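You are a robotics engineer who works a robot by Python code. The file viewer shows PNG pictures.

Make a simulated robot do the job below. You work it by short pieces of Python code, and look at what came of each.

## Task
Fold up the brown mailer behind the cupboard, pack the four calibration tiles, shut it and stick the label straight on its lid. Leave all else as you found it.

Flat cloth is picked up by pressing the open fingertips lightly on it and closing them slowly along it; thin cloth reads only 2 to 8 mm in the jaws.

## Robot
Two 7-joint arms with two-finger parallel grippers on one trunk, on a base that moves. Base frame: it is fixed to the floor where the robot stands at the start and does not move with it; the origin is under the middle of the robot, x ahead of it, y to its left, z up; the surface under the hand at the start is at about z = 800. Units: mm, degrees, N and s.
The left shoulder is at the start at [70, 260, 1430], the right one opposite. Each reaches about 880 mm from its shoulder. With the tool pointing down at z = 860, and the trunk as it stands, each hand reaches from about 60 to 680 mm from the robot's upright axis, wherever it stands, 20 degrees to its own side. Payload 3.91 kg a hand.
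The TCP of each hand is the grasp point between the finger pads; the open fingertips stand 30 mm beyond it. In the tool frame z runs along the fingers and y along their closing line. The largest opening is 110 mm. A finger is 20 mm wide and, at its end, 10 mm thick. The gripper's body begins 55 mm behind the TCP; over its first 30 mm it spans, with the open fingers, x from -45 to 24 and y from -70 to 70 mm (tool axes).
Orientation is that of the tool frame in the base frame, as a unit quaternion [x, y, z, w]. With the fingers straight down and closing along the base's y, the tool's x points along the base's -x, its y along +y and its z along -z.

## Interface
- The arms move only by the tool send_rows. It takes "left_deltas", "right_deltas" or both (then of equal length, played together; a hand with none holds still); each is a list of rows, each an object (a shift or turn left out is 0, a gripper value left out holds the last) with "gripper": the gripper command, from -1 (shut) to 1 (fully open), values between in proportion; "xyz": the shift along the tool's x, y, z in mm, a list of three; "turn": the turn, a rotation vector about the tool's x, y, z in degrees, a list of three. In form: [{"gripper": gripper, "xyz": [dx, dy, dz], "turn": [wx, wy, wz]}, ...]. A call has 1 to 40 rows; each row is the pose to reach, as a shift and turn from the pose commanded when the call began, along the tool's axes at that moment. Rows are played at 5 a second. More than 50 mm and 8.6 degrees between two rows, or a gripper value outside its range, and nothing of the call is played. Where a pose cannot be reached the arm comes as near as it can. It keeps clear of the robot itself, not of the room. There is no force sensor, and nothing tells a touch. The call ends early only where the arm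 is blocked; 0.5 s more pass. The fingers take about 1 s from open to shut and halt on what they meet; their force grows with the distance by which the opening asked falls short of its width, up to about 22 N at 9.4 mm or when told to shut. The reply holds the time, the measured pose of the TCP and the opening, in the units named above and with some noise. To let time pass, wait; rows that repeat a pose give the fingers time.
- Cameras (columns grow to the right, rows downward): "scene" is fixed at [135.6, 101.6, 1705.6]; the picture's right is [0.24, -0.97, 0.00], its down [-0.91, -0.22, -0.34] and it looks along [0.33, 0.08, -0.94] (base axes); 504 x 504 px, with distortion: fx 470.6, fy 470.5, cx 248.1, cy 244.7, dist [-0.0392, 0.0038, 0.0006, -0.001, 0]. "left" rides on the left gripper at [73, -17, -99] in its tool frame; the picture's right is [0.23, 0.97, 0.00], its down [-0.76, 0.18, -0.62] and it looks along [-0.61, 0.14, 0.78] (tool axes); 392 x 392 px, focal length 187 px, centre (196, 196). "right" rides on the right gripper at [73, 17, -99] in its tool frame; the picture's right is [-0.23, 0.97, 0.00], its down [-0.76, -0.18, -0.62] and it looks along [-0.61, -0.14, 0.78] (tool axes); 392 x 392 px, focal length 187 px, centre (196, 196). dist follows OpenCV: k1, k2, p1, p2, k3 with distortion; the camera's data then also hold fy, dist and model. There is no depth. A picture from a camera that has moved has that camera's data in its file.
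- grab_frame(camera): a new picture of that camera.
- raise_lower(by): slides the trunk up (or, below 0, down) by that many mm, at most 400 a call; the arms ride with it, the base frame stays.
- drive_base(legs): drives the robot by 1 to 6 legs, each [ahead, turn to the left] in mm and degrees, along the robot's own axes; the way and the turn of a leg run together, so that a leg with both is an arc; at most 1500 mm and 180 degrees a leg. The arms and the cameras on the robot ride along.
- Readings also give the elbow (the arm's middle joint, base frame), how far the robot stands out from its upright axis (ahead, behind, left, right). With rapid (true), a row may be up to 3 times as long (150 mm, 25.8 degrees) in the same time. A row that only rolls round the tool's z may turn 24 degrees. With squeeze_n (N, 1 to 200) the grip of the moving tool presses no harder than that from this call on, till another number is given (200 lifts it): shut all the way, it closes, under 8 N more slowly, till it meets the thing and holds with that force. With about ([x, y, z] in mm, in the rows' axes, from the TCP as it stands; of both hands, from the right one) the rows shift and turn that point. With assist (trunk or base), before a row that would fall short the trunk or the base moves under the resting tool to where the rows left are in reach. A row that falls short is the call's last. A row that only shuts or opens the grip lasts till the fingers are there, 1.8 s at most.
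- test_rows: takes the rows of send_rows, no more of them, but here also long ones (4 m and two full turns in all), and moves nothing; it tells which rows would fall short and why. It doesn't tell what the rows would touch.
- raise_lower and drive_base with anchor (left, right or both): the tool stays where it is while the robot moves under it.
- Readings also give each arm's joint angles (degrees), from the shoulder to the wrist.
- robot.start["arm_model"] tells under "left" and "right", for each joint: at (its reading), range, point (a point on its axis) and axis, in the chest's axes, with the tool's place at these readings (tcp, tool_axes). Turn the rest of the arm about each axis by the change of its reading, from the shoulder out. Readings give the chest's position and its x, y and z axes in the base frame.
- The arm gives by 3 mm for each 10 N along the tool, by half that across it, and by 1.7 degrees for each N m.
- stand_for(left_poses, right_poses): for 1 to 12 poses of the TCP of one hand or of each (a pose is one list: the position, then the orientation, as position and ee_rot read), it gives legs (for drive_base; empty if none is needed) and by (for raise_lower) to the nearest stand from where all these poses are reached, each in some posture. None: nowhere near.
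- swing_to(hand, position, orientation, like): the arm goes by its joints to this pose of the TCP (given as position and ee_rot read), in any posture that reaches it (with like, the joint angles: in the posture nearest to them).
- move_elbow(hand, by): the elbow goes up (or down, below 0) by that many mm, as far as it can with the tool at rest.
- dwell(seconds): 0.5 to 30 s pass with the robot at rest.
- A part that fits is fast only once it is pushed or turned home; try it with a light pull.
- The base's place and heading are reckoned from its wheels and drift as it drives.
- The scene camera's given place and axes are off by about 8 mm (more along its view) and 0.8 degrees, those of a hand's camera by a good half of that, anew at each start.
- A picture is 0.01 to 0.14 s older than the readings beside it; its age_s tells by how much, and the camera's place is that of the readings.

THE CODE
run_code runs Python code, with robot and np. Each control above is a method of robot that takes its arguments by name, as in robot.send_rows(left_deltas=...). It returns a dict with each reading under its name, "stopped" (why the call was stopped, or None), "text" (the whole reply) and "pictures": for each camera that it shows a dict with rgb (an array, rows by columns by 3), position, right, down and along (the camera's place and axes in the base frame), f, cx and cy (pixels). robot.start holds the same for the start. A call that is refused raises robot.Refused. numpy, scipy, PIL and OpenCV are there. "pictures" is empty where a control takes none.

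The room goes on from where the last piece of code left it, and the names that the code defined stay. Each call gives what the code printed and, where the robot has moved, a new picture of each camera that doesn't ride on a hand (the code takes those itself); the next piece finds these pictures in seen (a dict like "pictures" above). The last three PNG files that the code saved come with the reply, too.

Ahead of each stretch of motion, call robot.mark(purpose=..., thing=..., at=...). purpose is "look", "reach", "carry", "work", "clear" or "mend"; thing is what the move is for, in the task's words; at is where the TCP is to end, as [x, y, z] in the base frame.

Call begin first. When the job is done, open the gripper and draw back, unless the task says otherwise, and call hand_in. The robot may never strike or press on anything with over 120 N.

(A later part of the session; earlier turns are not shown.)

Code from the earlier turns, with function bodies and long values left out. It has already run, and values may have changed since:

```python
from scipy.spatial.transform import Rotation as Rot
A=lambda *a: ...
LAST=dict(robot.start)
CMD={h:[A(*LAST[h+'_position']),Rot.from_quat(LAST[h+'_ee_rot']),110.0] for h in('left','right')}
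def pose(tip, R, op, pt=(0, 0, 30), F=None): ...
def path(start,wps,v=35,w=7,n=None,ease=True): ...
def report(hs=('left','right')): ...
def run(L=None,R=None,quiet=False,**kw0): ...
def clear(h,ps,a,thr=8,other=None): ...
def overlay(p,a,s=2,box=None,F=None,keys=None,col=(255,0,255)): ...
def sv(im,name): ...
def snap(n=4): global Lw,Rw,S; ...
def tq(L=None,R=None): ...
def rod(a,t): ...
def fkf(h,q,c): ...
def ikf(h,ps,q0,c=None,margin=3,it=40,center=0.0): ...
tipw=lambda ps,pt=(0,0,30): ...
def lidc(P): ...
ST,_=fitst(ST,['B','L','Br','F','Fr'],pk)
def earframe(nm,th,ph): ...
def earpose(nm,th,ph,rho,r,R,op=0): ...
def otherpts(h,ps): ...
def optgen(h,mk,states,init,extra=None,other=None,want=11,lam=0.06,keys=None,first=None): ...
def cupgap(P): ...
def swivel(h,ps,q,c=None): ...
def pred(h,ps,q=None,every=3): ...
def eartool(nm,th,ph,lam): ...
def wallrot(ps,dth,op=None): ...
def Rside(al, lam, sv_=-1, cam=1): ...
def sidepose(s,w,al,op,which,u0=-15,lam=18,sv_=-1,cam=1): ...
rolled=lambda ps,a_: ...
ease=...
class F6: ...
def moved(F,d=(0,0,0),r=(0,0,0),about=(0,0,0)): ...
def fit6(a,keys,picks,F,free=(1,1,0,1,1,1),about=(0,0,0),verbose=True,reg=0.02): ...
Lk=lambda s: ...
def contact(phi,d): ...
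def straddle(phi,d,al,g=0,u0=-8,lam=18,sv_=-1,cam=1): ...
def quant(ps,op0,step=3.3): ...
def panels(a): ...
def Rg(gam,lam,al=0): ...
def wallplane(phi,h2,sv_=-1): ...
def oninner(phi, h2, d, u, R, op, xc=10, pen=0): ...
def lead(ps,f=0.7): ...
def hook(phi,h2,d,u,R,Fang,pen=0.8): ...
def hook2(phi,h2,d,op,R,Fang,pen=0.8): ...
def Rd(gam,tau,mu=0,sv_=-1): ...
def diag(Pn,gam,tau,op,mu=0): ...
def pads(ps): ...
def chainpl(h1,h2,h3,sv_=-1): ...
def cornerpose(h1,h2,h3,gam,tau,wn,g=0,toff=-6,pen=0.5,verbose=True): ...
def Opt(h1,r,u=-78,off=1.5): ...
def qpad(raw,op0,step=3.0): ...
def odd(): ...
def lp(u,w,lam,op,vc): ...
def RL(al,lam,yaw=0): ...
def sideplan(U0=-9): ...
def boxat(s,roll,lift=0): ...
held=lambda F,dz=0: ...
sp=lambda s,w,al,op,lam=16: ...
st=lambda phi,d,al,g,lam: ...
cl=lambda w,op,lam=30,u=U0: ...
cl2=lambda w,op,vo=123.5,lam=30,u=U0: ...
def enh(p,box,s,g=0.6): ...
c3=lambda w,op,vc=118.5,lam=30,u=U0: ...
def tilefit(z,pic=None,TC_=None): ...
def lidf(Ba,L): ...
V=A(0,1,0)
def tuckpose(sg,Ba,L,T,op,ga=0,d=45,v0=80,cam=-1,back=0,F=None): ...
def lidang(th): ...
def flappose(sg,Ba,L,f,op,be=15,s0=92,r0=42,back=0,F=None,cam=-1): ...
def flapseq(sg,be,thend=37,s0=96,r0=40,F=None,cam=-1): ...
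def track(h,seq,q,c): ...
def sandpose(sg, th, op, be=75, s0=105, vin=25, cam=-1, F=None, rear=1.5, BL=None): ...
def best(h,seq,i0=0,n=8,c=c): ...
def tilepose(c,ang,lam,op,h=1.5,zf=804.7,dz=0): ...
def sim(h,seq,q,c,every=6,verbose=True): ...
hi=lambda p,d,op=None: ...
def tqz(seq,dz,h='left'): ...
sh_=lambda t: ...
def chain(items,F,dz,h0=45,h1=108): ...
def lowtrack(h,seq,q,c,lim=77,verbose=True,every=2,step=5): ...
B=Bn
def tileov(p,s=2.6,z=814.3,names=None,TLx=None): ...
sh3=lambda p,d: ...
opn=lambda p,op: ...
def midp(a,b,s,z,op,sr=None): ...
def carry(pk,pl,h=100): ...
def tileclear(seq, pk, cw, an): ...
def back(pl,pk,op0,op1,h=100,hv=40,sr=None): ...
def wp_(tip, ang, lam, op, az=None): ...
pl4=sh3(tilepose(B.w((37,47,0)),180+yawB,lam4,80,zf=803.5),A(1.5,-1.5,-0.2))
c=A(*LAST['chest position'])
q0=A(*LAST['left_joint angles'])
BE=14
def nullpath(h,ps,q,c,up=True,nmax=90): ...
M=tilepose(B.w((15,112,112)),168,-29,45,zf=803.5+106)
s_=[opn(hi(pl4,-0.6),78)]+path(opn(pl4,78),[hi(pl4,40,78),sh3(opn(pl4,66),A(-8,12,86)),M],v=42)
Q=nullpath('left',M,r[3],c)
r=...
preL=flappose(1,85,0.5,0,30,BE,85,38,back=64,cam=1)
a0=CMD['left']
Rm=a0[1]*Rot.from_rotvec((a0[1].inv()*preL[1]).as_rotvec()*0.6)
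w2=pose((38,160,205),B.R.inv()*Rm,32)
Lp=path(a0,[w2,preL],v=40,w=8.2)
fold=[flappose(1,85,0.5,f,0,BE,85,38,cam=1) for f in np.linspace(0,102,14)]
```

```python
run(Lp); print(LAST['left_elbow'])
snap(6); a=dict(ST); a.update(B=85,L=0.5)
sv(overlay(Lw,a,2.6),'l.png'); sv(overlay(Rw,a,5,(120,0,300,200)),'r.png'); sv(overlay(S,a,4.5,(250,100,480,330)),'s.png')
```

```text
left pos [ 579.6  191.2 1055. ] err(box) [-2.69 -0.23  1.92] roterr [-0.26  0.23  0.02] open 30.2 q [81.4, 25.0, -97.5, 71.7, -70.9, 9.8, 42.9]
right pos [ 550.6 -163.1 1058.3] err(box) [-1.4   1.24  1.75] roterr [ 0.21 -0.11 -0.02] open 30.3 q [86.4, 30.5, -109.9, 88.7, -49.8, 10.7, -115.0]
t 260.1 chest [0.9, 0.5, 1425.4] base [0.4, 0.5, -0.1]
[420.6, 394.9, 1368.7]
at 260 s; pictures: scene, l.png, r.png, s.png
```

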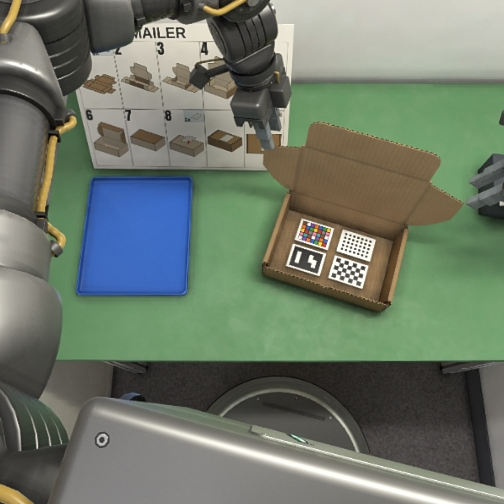

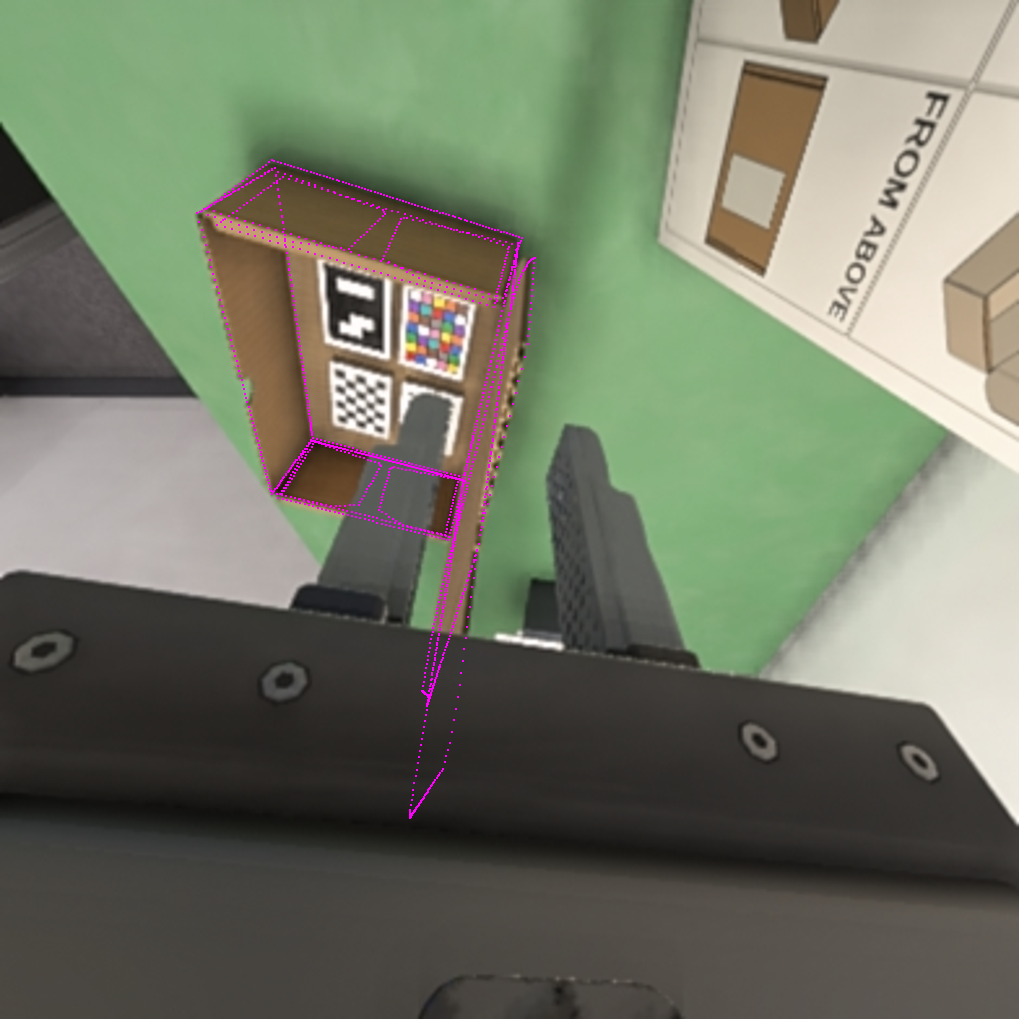

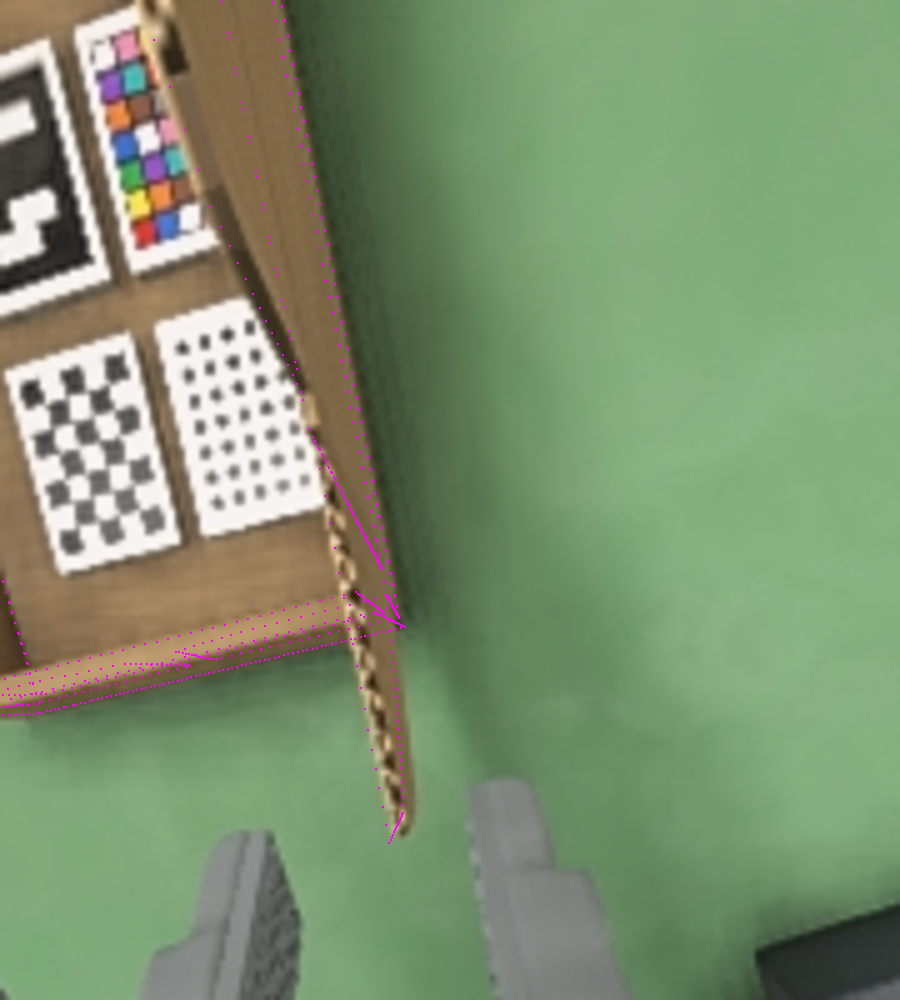

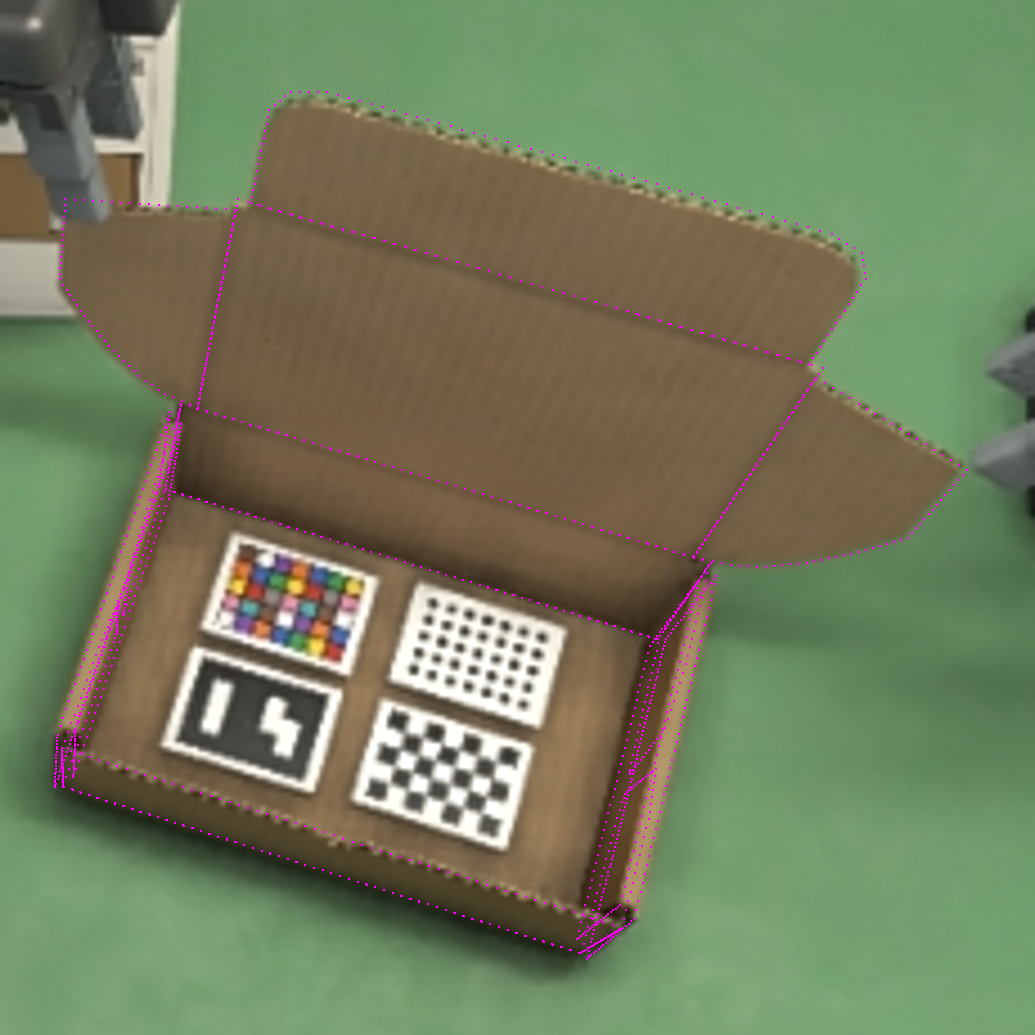

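```python
ST.update(B=85,L=0.5,Lr=1.5,Ll=0,T=3)
oL=B.R.apply((2.2,0,-1.5)); oR=B.R.apply((1.8,-1.4,-1.2))
fL=lambda f,op,back=0:sh3(flappose(1,85,0.5,f,op,BE,87,38,back,cam=1),oL)
fR=lambda f,op,back=0:sh3(flappose(-1,85,0.5,f,op,22,92,38,back),oR)
dn=lambda g,b0:[g(1,30,b0*0.78),g(1,28,b0*0.45),g(1,20,b0*0.17),g(1,8,0),g(1,0,0),g(1,0,0)]
fs=[1+101*ease(s) for s in np.arange(1,16)/15]
Lp=dn(fL,62)+[fL(f,0) for f in fs]; Rp=dn(fR,66)+[fR(f,0) for f in fs]
print(np.diff(fs).max(),tq(Lp,Rp))
robot.mark(purpose='work',thing='side flaps of the lid',at=[float(x) for x in Rp[-1][0]])
if run(Lp[:6],Rp[:6]) and 0.5<LAST['left_opening']<5 and 0.5<LAST['right_opening']<5:
    run(Lp[6:],Rp[6:])
snap(4); a=dict(ST); a.update(Ll=102,Lr=102)
sv(overlay(Lw,a,2.6),'l.png'); sv(overlay(Rw,a,2.6),'r.png'); sv(overlay(S,a,4.5,(250,100,480,330)),'s.png')
```

```text
8.074014814814824 OK
left pos [575.6 177.1 993.6] err(box) [-2.23  0.88  1.87] roterr [ 0.27  0.13 -0.01] open 2.2 q [75.5, 21.4, -99.0, 65.6, -66.1, 6.9, 41.2]
right pos [ 551.  -136.7  996.8] err(box) [-0.97  2.    1.07] roterr [0.24 0.07 0.03] open 2.2 q [79.7, 24.9, -111.0, 80.7, -45.9, 9.0, -116.6]
t 262.0 chest [1.0, -0.2, 1426.7] base [0.4, 0.5, -0.1]
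left pos [527.6 126.  997. ] err(box) [-2.55  0.7   1.86] roterr [0.04 0.11 0.17] open 2.5 q [73.6, 15.9, -97.8, 87.4, -75.8, -24.7, 167.8]
right pos [ 507.9  -73.6 1000.1] err(box) [-1.92  1.91  0.66] roterr [-0.   -0.32 -0.01] open 2.6 q [80.8, 4.2, -113.3, 91.9, -72.0, -27.0, 15.9]
t 265.4 chest [0.7, 0.1, 1427.1] base [0.4, 0.5, -0.1]
at 265 s; pictures: scene, l.png, r.png, s.png
```

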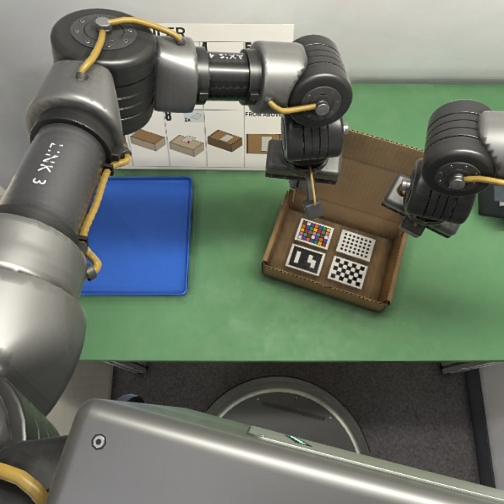

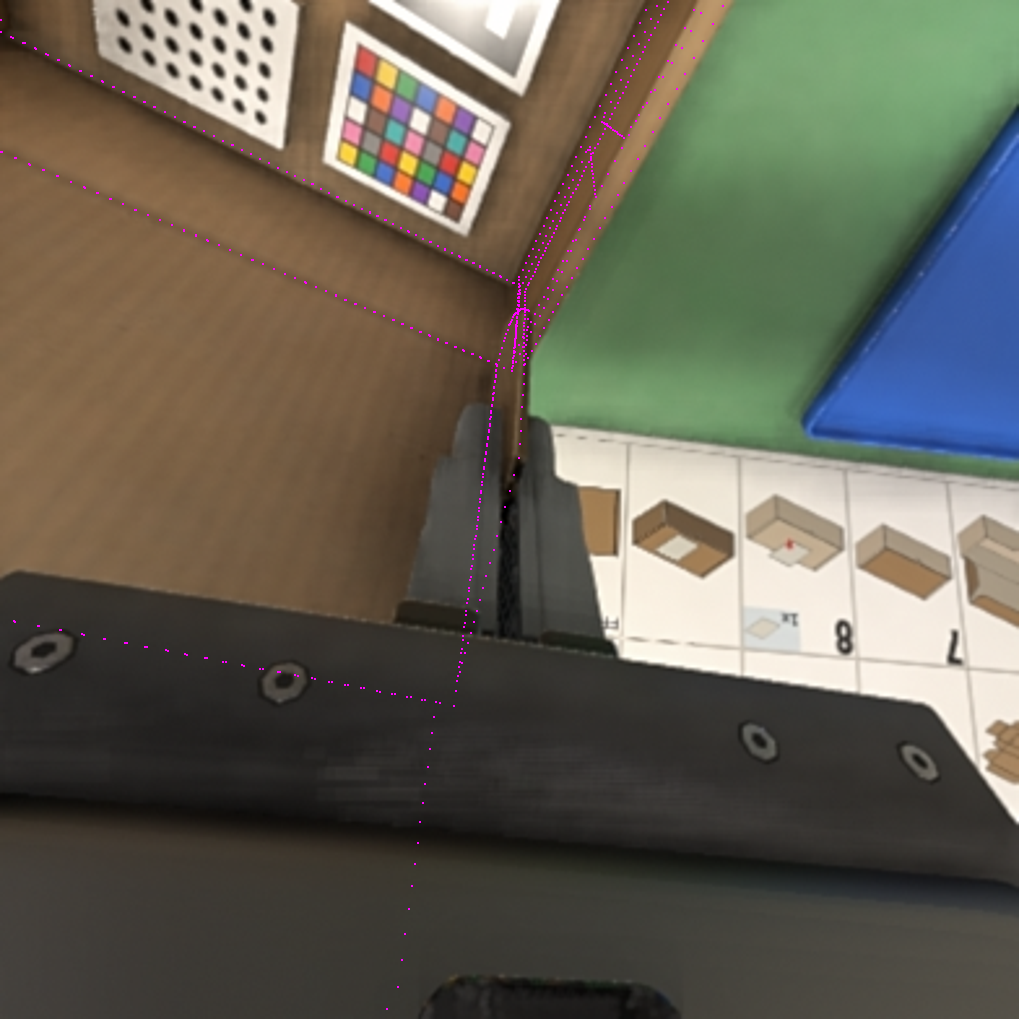

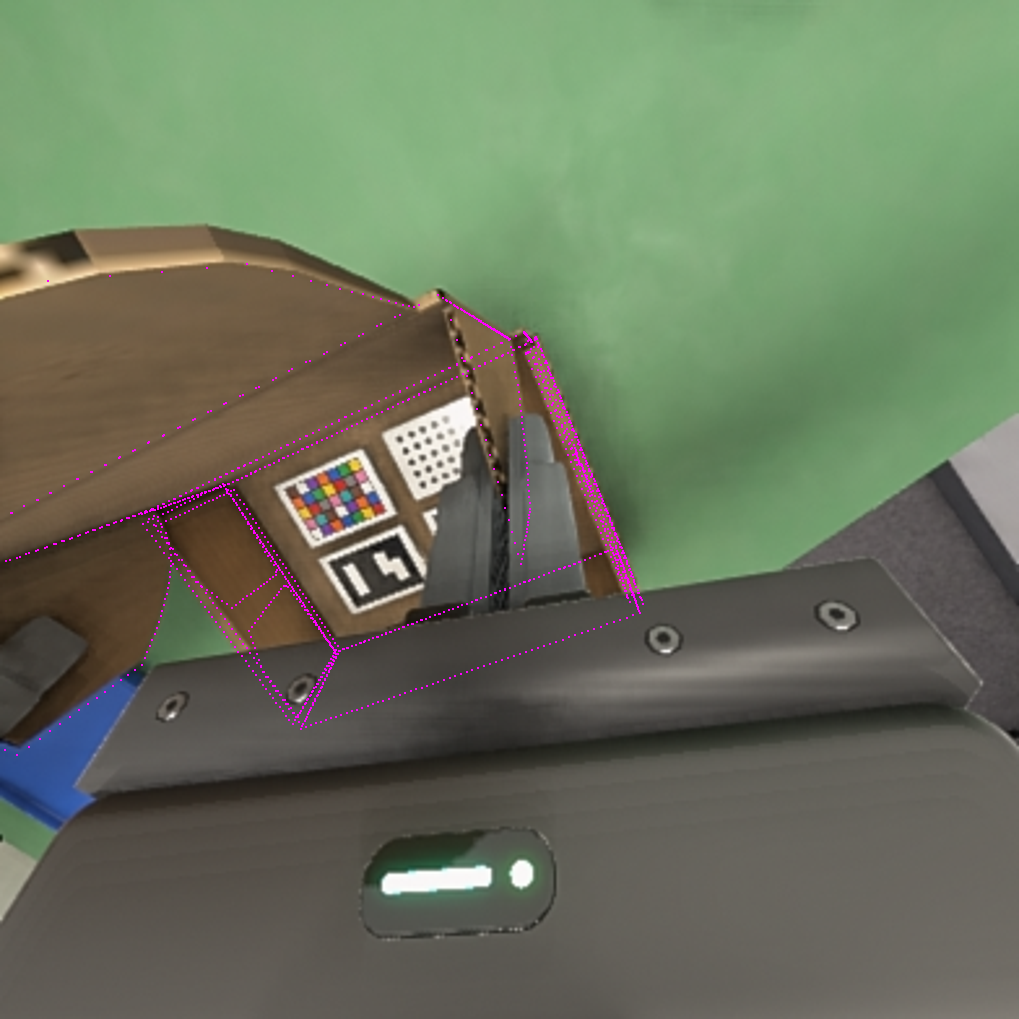

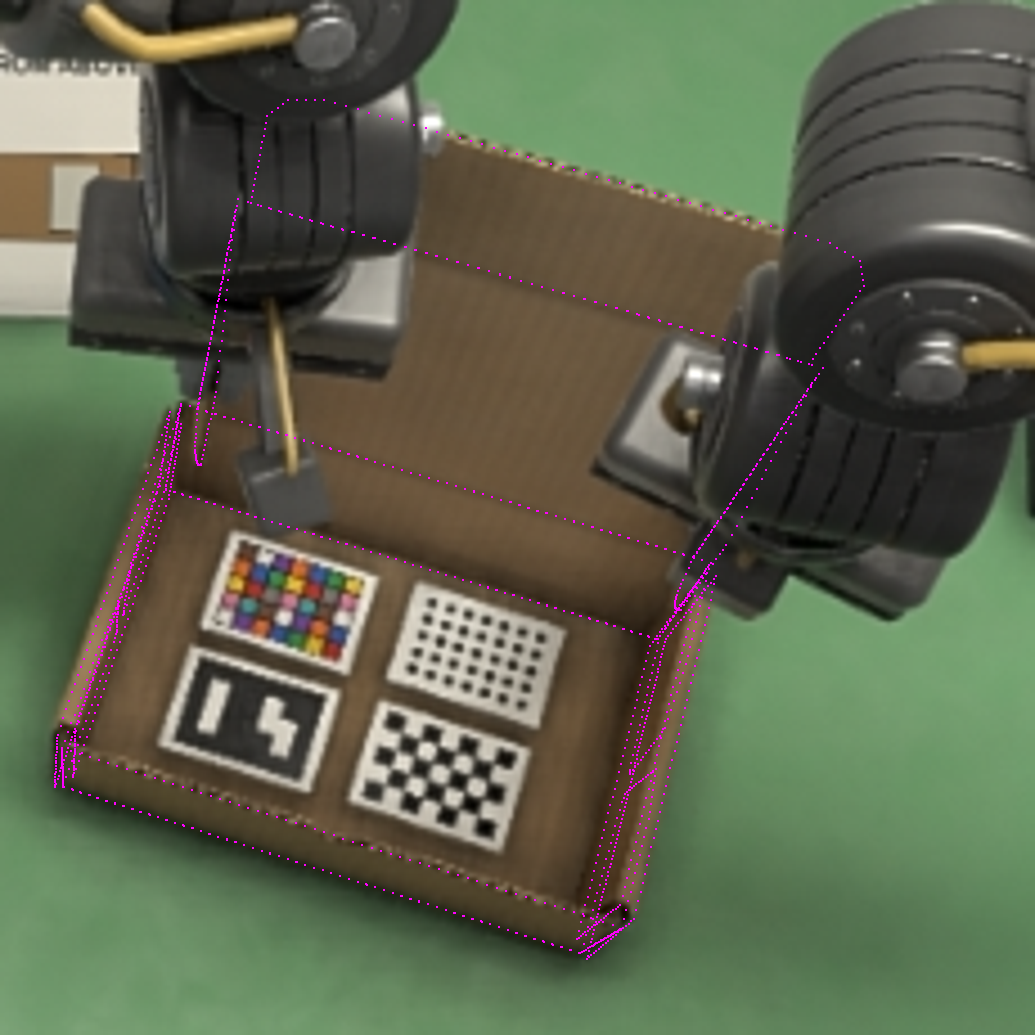

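```python
gL=lambda th,f,op=0,back=0,be=BE:sh3(flappose(1,*lidang(th),f,op,be,87,38,back,cam=1),oL)
gR=lambda th,f,op=0,back=0,be=22:sh3(flappose(-1,*lidang(th),f,op,be,92,38,back),oR)
ths=np.arange(90,34,-5.)
for fe in(96,100):
    Ls=[gL(t,fe) for t in ths]; Rs=[gR(t,fe) for t in ths]
    print(fe,'L',tq(Ls),'\n   R',tq(None,Rs))
pred('left',Ls,every=2); pred('right',Rs,every=2)
for t in(60,50,42):
    Ba,L=lidang(t); a=dict(ST); a.update(B=Ba,L=L,Ll=97,Lr=97)
    print(t,[x for x in clear('left',gL(t,97,3),a,14,gR(t,97)) if 'Ll' not in x],[x for x in clear('right',gR(t,97,3),a,14) if 'Lr' not in x])
```

```text
96 L (row 11: joint 3, 7 at its end (1 is at the shoulder); short by 12.0 mm and 5.0 degrees; another posture of th 
   R (row 7: joint 3, 5 at its end (1 is at the shoulder); short by 14.0 mm and 6.0 degrees; another posture of the
100 L (row 11: joint 3, 7 at its end (1 is at the shoulder); short by 10.0 mm and 5.0 degrees; another posture of th 
   R (row 7: joint 2, 3, 5 at its end (1 is at the shoulder); short by 14.0 mm and 6.0 degrees; another posture of 
   0 [ 72.  18. -98.  94. -75. -32. 169.] [ 420.  349. 1307.] 0.0
   2 [ 59.  21. -86. 102. -81. -53. 169.] [ 384.  369. 1244.] 1.9
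   4 [ 52.  23. -86. 107. -76. -69. 166.] [ 357.  382. 1210.] 0.0
   6 [  61.   24. -114.  110.  -35.  -79.  152.] [ 376.  390. 1244.] 0.0
   8 [  70.   10. -144.  108.  -15.  -88.  164.] [ 415.  310. 1276.] 0.0
   10 [  64.    6. -144.  101.  -19.  -98.  169.] [ 399.  285. 1239.] 15.9
   11 [  61.    5. -144.   97.  -19. -102.  169.] [ 389.  275. 1221.] 25.5
  min cupboard gap 196 max err 25.5
   0 [  80.    4. -116.   97.  -73.  -34.   20.] [ 442. -258. 1350.] 0.0
   2 [  78.   -1. -122.  101.  -79.  -46.   36.] [ 437. -225. 1334.] 0.0
   4 [  80.  -15. -140.  102.  -81.  -49.   61.] [ 420. -140. 1339.] 0.0
   6 [  77.  -20. -144.   98.  -81.  -50.   65.] [ 405. -114. 1323.] 30.8
   8 [  70.  -20. -144.   88.  -81.  -56.   61.] [ 390. -114. 1285.] 62.3
   10 [  49.    2. -126.   89.  -39. -112.   -2.] [ 346. -247. 1166.] 0.1
   11 [  53.   -4. -144.   85.  -10. -112.  -14.] [ 354. -214. 1178.] 1.4
  min cupboard gap 695 max err 74.1
60 ['prot/T 9'] []
50 ['prot/T 9'] []
42 ['prot/T 10'] []
at 265 s; pictures: scene
```

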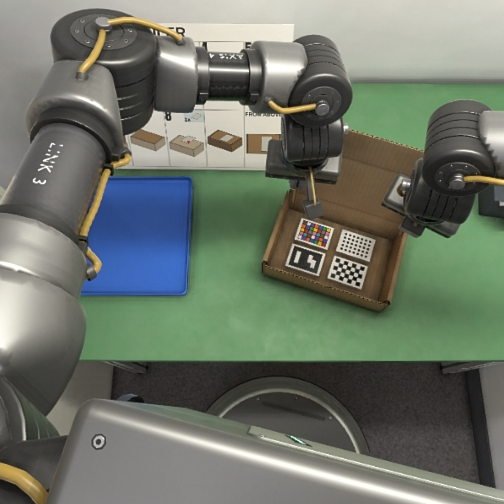

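```python
BS=70; S0=100; VIN=28
def sR(th,op,vin=VIN,rear=1.5,BL=None): return sh3(sandpose(-1,th,op,BS,S0,vin,1,rear=rear,BL=BL),oR)
BL0=(85,0.5)
preS=sR(0,40,-62,8,BL0)
p1=fR(102,14,0); p2=fR(101,16,24); p3=fR(99,20,48)
Rm=p3[1]*Rot.from_rotvec((p3[1].inv()*preS[1]).as_rotvec()*0.4)
H,es,er=lidf(*BL0)
p4=pose(H+146*es+58*er-150*V,B.R.inv()*Rm,30)
Rm2=p3[1]*Rot.from_rotvec((p3[1].inv()*preS[1]).as_rotvec()*0.78)
p5=pose(H+122*es+30*er-186*V,B.R.inv()*Rm2,38)
T1=[p1,p2]+path(p2,[p3,p4,p5,preS],v=38,w=8.3)
T2=path(preS,[sR(0,40,-20,7,BL0),sR(0,38,12,5,BL0),sR(0,30,VIN,3,BL0),sR(0,12,VIN,2,BL0)],v=22)+[sR(0,0,VIN,1.5,BL0)]*2
print(len(T1),len(T2),tq(None,T1+T2))
a=dict(ST); a.update(Ll=102,Lr=52)
for i,p_ in enumerate(T1): print(i,B.b(tipw(p_,(0,0,30))).round(),clear('right',p_,a,12,CMD['left']))
a.update(Lr=170); print(clear('right',opn(T2[-1],7),a,12,CMD['left']))
pred('right',T1+T2,every=4)
low=[sR(t,0) for t in np.arange(90,15,-6.)]
print(tq(None,T1[::3]+[T2[-1]]+low))
```

```text
20 8 OK
0 [  55. -103.  167.] ['f+/Lr 9']
1 [  48. -102.  190.] []
2 [  41. -103.  212.] []
3 [  39. -103.  215.] []
4 [  38. -106.  217.] []
5 [  37. -112.  219.] []
6 [  37. -121.  220.] []
7 [  36. -132.  222.] []
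8 [  36. -142.  223.] []
9 [  37. -151.  224.] []
10 [  39. -159.  223.] []
11 [  43. -169.  219.] []
12 [  49. -178.  213.] []
13 [  55. -184.  207.] []
14 [  60. -186.  201.] []
15 [  65. -185.  195.] []
16 [  69. -183.  190.] []
17 [  74. -180.  184.] []
18 [  77. -177.  178.] []
19 [  81. -173.  173.] []
['f+/L 3', 'f+/Lr -1', 'f-/L 4', 'f-/Lr 4', 'k+/L 3', 'k+/Lr 3', 'k-/L 4', 'k-/Lr 4']
   0 [  81.    4. -114.   92.  -72.  -27.   15.] [ 443. -260. 1355.] 0.0
   4 [  86.   11. -109.  101.  -71.  -19.   20.] [ 446. -301. 1392.] 0.0
   8 [  82.   28. -102.  101.  -59.   -4.   19.] [ 413. -413. 1372.] 0.0
   12 [ 71.  41. -95.  91. -48.  17.  20.] [ 360. -484. 1327.] 0.0
   16 [ 58.  42. -86.  76. -37.  35.  28.] [ 328. -490. 1268.] 0.0
   20 [ 49.  38. -79.  68. -31.  41.  36.] [ 314. -470. 1224.] 0.0
   24 [ 49.  31. -78.  69. -30.  34.  38.] [ 330. -429. 1208.] 0.0
   27 [ 50.  30. -79.  66. -30.  36.  38.] [ 337. -421. 1210.] 0.0
  min cupboard gap 856 max err 0.0
OK
at 265 s; pictures: scene
```

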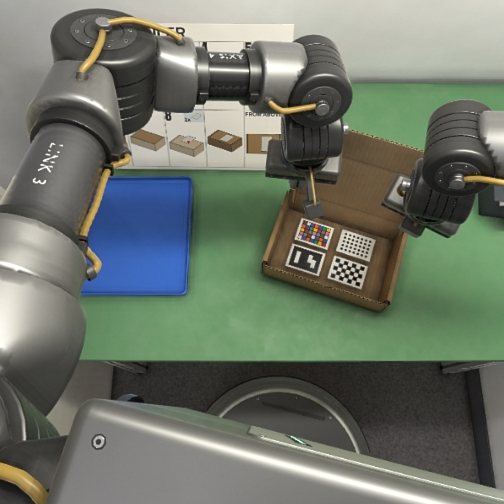

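```python
Rs=lambda s:B.R.inv()*p2[1]*Rot.from_rotvec((p2[1].inv()*preS[1]).as_rotvec()*s)
p3=pose(H+137*es+55*er-108*V,Rs(0.1),20); p4=pose(H+143*es+56*er-152*V,Rs(0.4),30); p5=pose(H+122*es+30*er-184*V,Rs(0.78),38)
T1=[p1,p2]+path(p2,[p3,p4,p5,preS],v=38,w=8.3)
a=dict(ST); a.update(Ll=102,Lr=52); a2=dict(a); a2.update(Lr=40)
for i,p_ in enumerate(T1): print(i,B.b(tipw(p_,(0,0,30))).round(),clear('right',p_,a,10,CMD['left']),clear('right',p_,a2,8))
t=tq(None,T1+T2); print(t)
if t=='OK':
    robot.mark(purpose='reach',thing='right edge of the lid',at=[float(x) for x in T2[-1][0]])
    run(None,T1)
    snap(4)
    sv(overlay(Lw,a,2.6),'l.png'); sv(overlay(Rw,a,2.6),'r.png'); sv(overlay(S,a,4.5,(270,100,500,330)),'s.png')
```

```text
0 [  55. -103.  167.] ['f+/Lr 9'] []
1 [  48. -102.  190.] [] []
2 [  43. -104.  203.] [] []
3 [  40. -107.  214.] [] []
4 [  38. -112.  216.] [] []
5 [  38. -120.  217.] [] []
6 [  38. -130.  218.] [] []
7 [  38. -142.  220.] [] []
8 [  38. -151.  221.] [] []
9 [  40. -160.  221.] [] []
10 [  44. -168.  217.] [] []
11 [  49. -176.  213.] [] []
12 [  54. -182.  207.] [] []
13 [  60. -184.  201.] [] []
14 [  64. -183.  196.] [] []
15 [  69. -181.  190.] [] []
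16 [  73. -179.  184.] [] []
17 [  77. -176.  178.] [] []
18 [  81. -173.  173.] [] []
OK
left pos [529.  125.7 996.7] err(box) [-1.13  0.51  1.56] roterr [0.04 0.11 0.17] open 2.1 q [74.1, 16.0, -97.6, 87.8, -76.3, -24.3, 168.1]
right pos [ 535.5 -178.9  987.1] err(box) [-1.12 -0.36  0.03] roterr [ 0.51 -0.12 -0.01] open 39.8 q [49.4, 40.0, -79.9, 69.6, -30.3, 42.3, 36.0]
t 270.6 chest [1.1, -0.5, 1422.1] base [0.4, 0.5, -0.1]
at 271 s; pictures: scene, l.png, r.png, s.png
```

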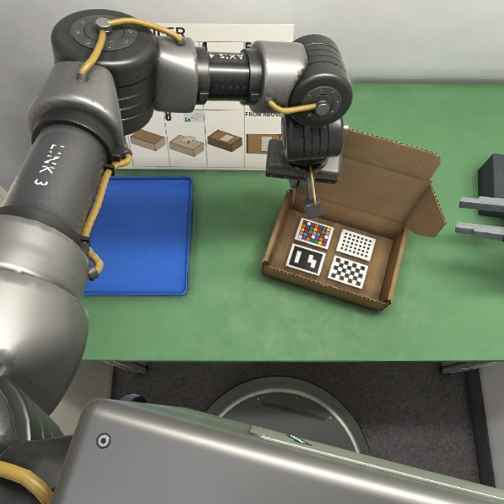

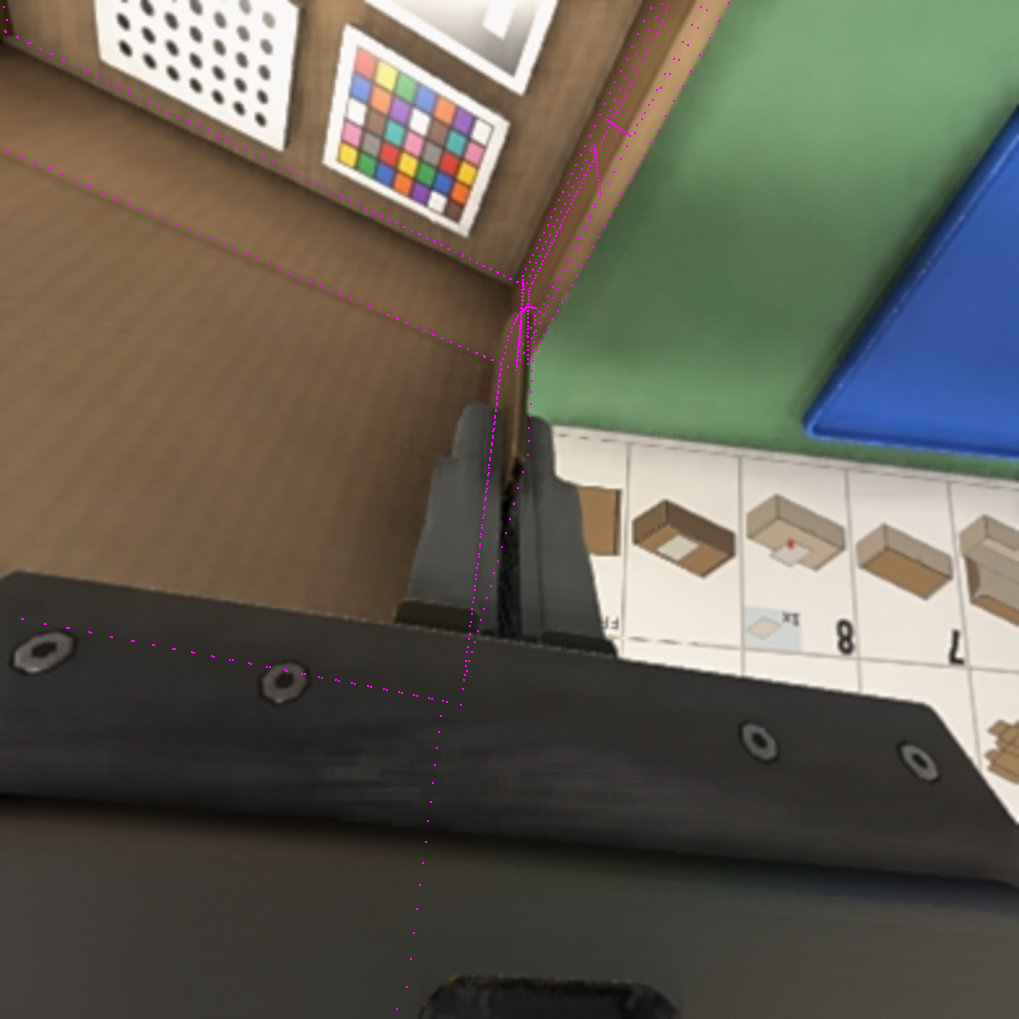

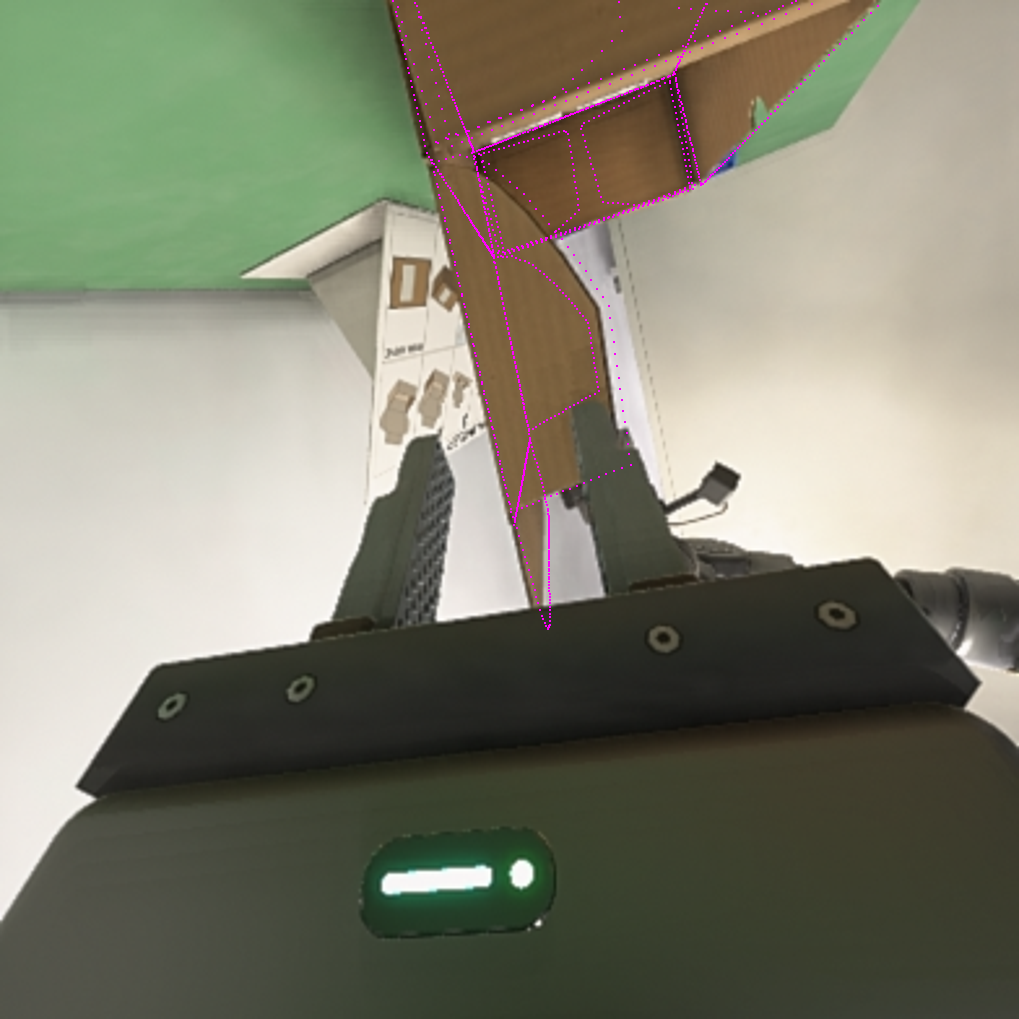

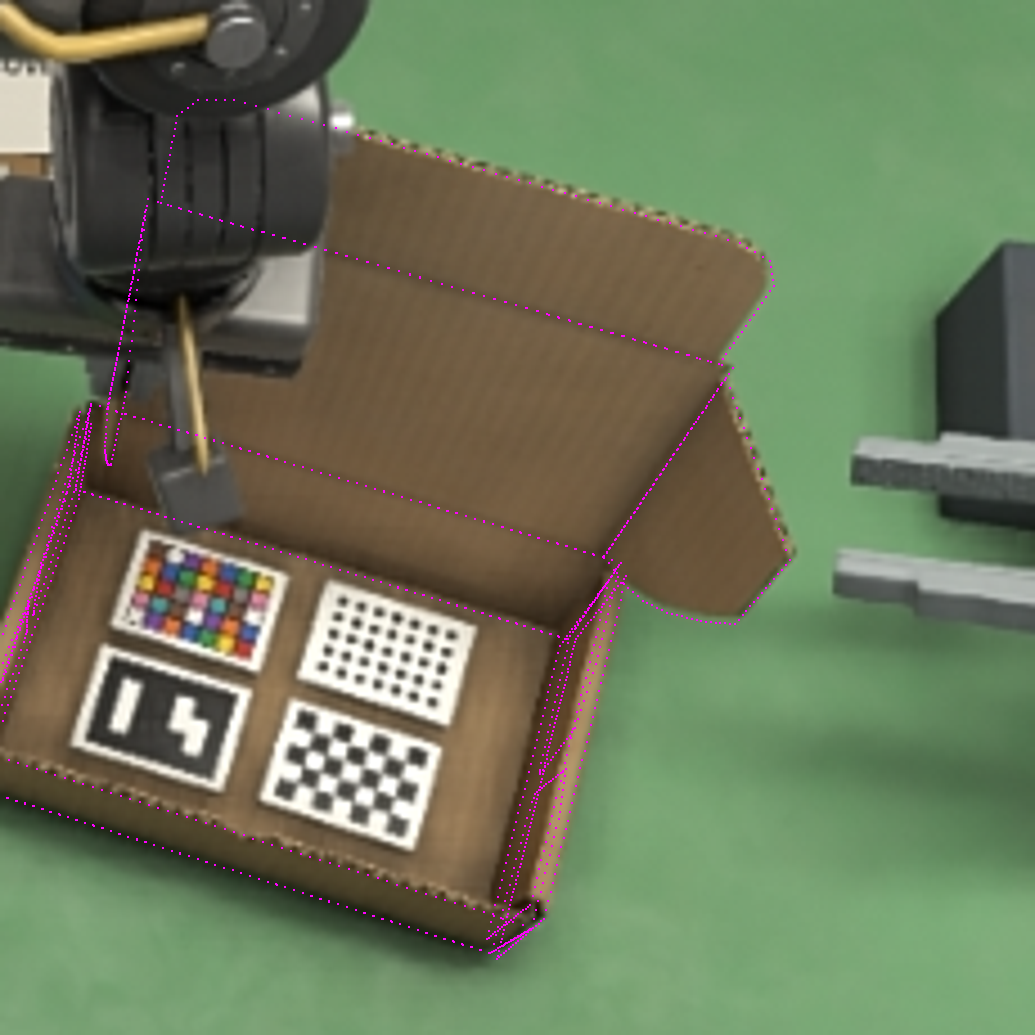

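```python
oR=B.R.apply((1.8,0.8,0))
T2=path(CMD['right'],[sR(0,36,-25,7,BL0),sR(0,35,10,5,BL0),sR(0,28,VIN,3.5,BL0),sR(0,14,VIN,2.5,BL0)],v=22)+[sR(0,0,VIN,2,BL0)]*3
for p_ in T2: print(pads(p_),round(p_[2]))
t=tq(None,T2); print(t)
robot.mark(purpose='work',thing='right flap of the lid',at=[float(x) for x in T2[-1][0]])
run(None,lead(T2,0.5))
snap(4); a.update(Lr=172)
sv(overlay(Lw,a,2.6),'l.png'); sv(overlay(Rw,a,2.6),'r.png'); sv(overlay(S,a,4.5,(250,100,480,330)),'s.png')
```

```text
[array([  63.1, -156.7,  184.7]), array([  61.7, -163.5,  166. ]), array([ 101.3, -156.7,  181.7]), array([  99.8, -163.5,  163. ])] 38
[array([  64.4, -138.8,  185.2]), array([  62.9, -145.7,  166.4]), array([ 100.8, -138.8,  182.3]), array([  99.3, -145.7,  163.6])] 36
[array([  64.2, -118.7,  185.3]), array([  62.7, -125.5,  166.6]), array([  99.8, -118.7,  182.5]), array([  98.3, -125.5,  163.8])] 36
[array([ 63.5, -98.6, 185.3]), array([  62.1, -105.4,  166.6]), array([ 98.6, -98.6, 182.6]), array([  97.1, -105.4,  163.8])] 35
[array([ 67.3, -78.8, 185. ]), array([ 65.9, -85.6, 166.3]), array([ 97.1, -78.8, 182.7]), array([ 95.6, -85.6, 163.9])] 30
[array([ 82. , -77.8, 183.9]), array([ 80.5, -84.6, 165.1]), array([ 96. , -77.8, 182.8]), array([ 94.5, -84.6, 164. ])] 14
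[array([ 92.5, -77.8, 183.1]), array([ 91. , -84.6, 164.3]), array([ 92.5, -77.8, 183.1]), array([ 91. , -84.6, 164.3])] 0
[array([ 92.5, -77.8, 183.1]), array([ 91. , -84.6, 164.3]), array([ 92.5, -77.8, 183.1]), array([ 91. , -84.6, 164.3])] 0
[array([ 92.5, -77.8, 183.1]), array([ 91. , -84.6, 164.3]), array([ 92.5, -77.8, 183.1]), array([ 91. , -84.6, 164.3])] 0
OK
left pos [528.8 134.1 995.2] err(box) [-2.02  8.87  0.06] roterr [2.11 0.28 1.49] open 8.5 q [74.1, 15.6, -98.2, 87.0, -77.9, -24.8, 169.8]
right pos [555.5 -96.2 990.1] err(box) [ 1.1  -8.5   2.69] roterr [-0.09 -0.22 -0.44] open 0.0 q [50.9, 31.1, -80.5, 67.7, -28.0, 35.3, 40.0]
t 272.5 chest [-0.3, 0.3, 1422.5] base [0.4, 0.5, -0.1]
at 273 s; pictures: scene, l.png, r.png, s.png
```

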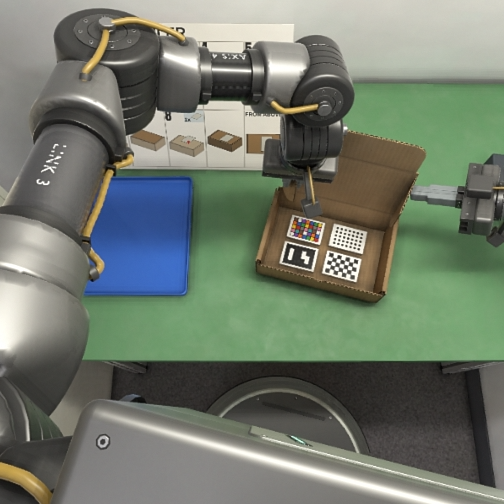

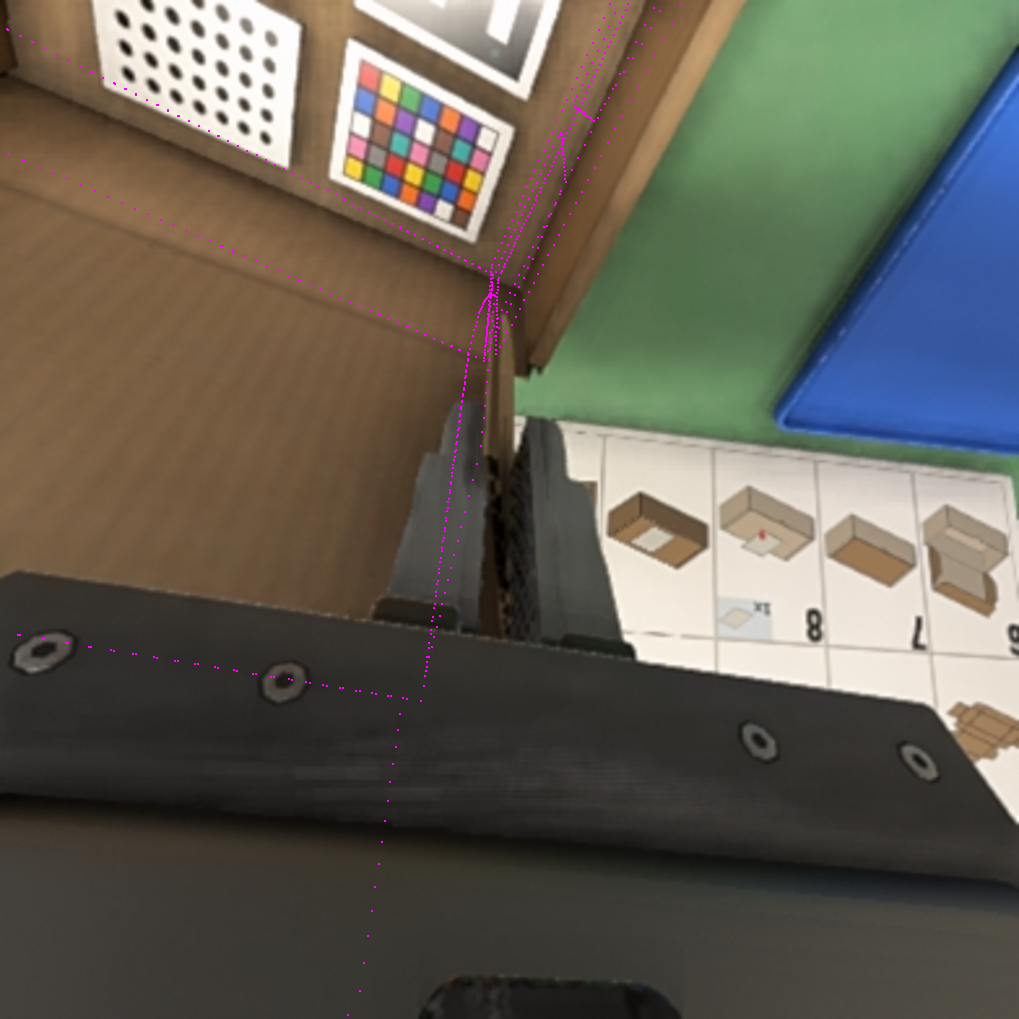

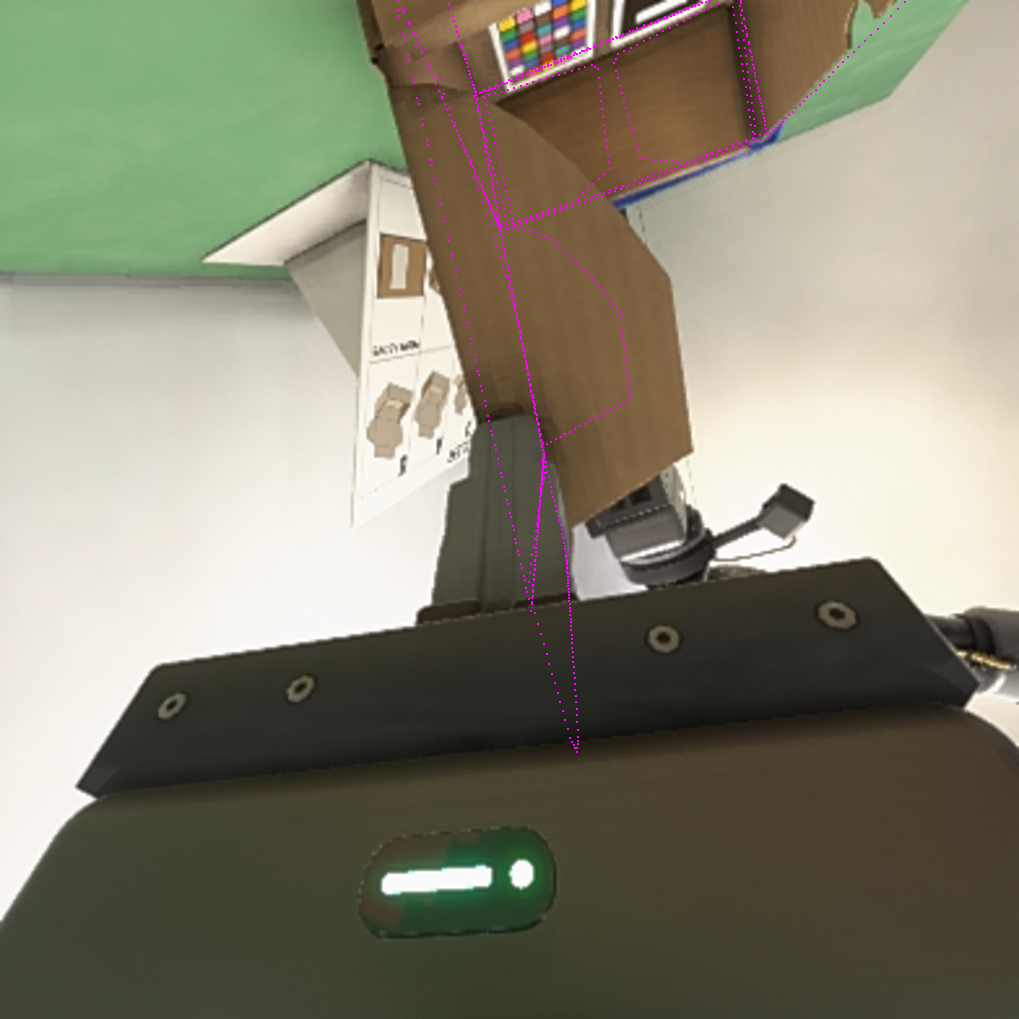

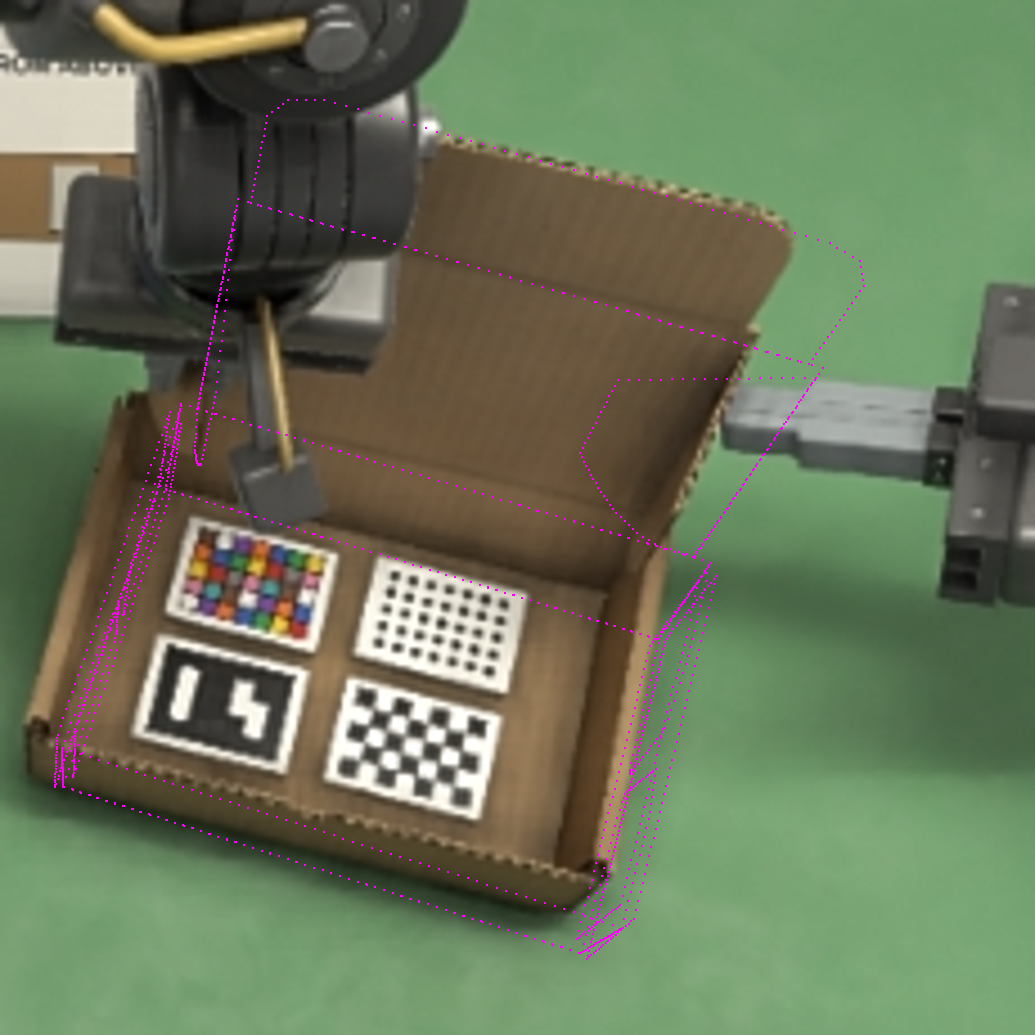

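```python
robot.mark(purpose='mend',thing='right flap of the lid',at=[float(x) for x in sR(0,0,-52,3,BL0)[0]])
Rp=path(CMD['right'],[sR(0,0,0,2,BL0),sR(0,20,-30,10,BL0),sR(0,48,-56,18,BL0)],v=22)
print(len(Rp),tq(None,Rp))
run(None,Rp)
snap(6); a.update(Lr=52)
sv(overlay(Lw,a,2.6),'l.png'); sv(overlay(Rw,a,2.6),'r.png'); sv(overlay(S,a,4.5,(250,100,480,330)),'s.png')
```

```text
5 OK
left pos [529.6 125.1 996.1] err(box) [-0.49 -0.04  0.96] roterr [-0.18  0.09  0.03] open 1.9 q [73.8, 16.2, -97.6, 87.7, -76.0, -24.5, 167.8]
right pos [ 542.7 -170.5  990.1] err(box) [-0.61  0.4   2.3 ] roterr [-0.01  0.06  0.15] open 48.2 q [50.5, 38.6, -80.7, 68.4, -30.1, 42.2, 36.8]
t 273.9 chest [-0.3, 0.1, 1422.5] base [0.4, 0.5, -0.1]
at 274 s; pictures: scene, l.png, r.png, s.png
```

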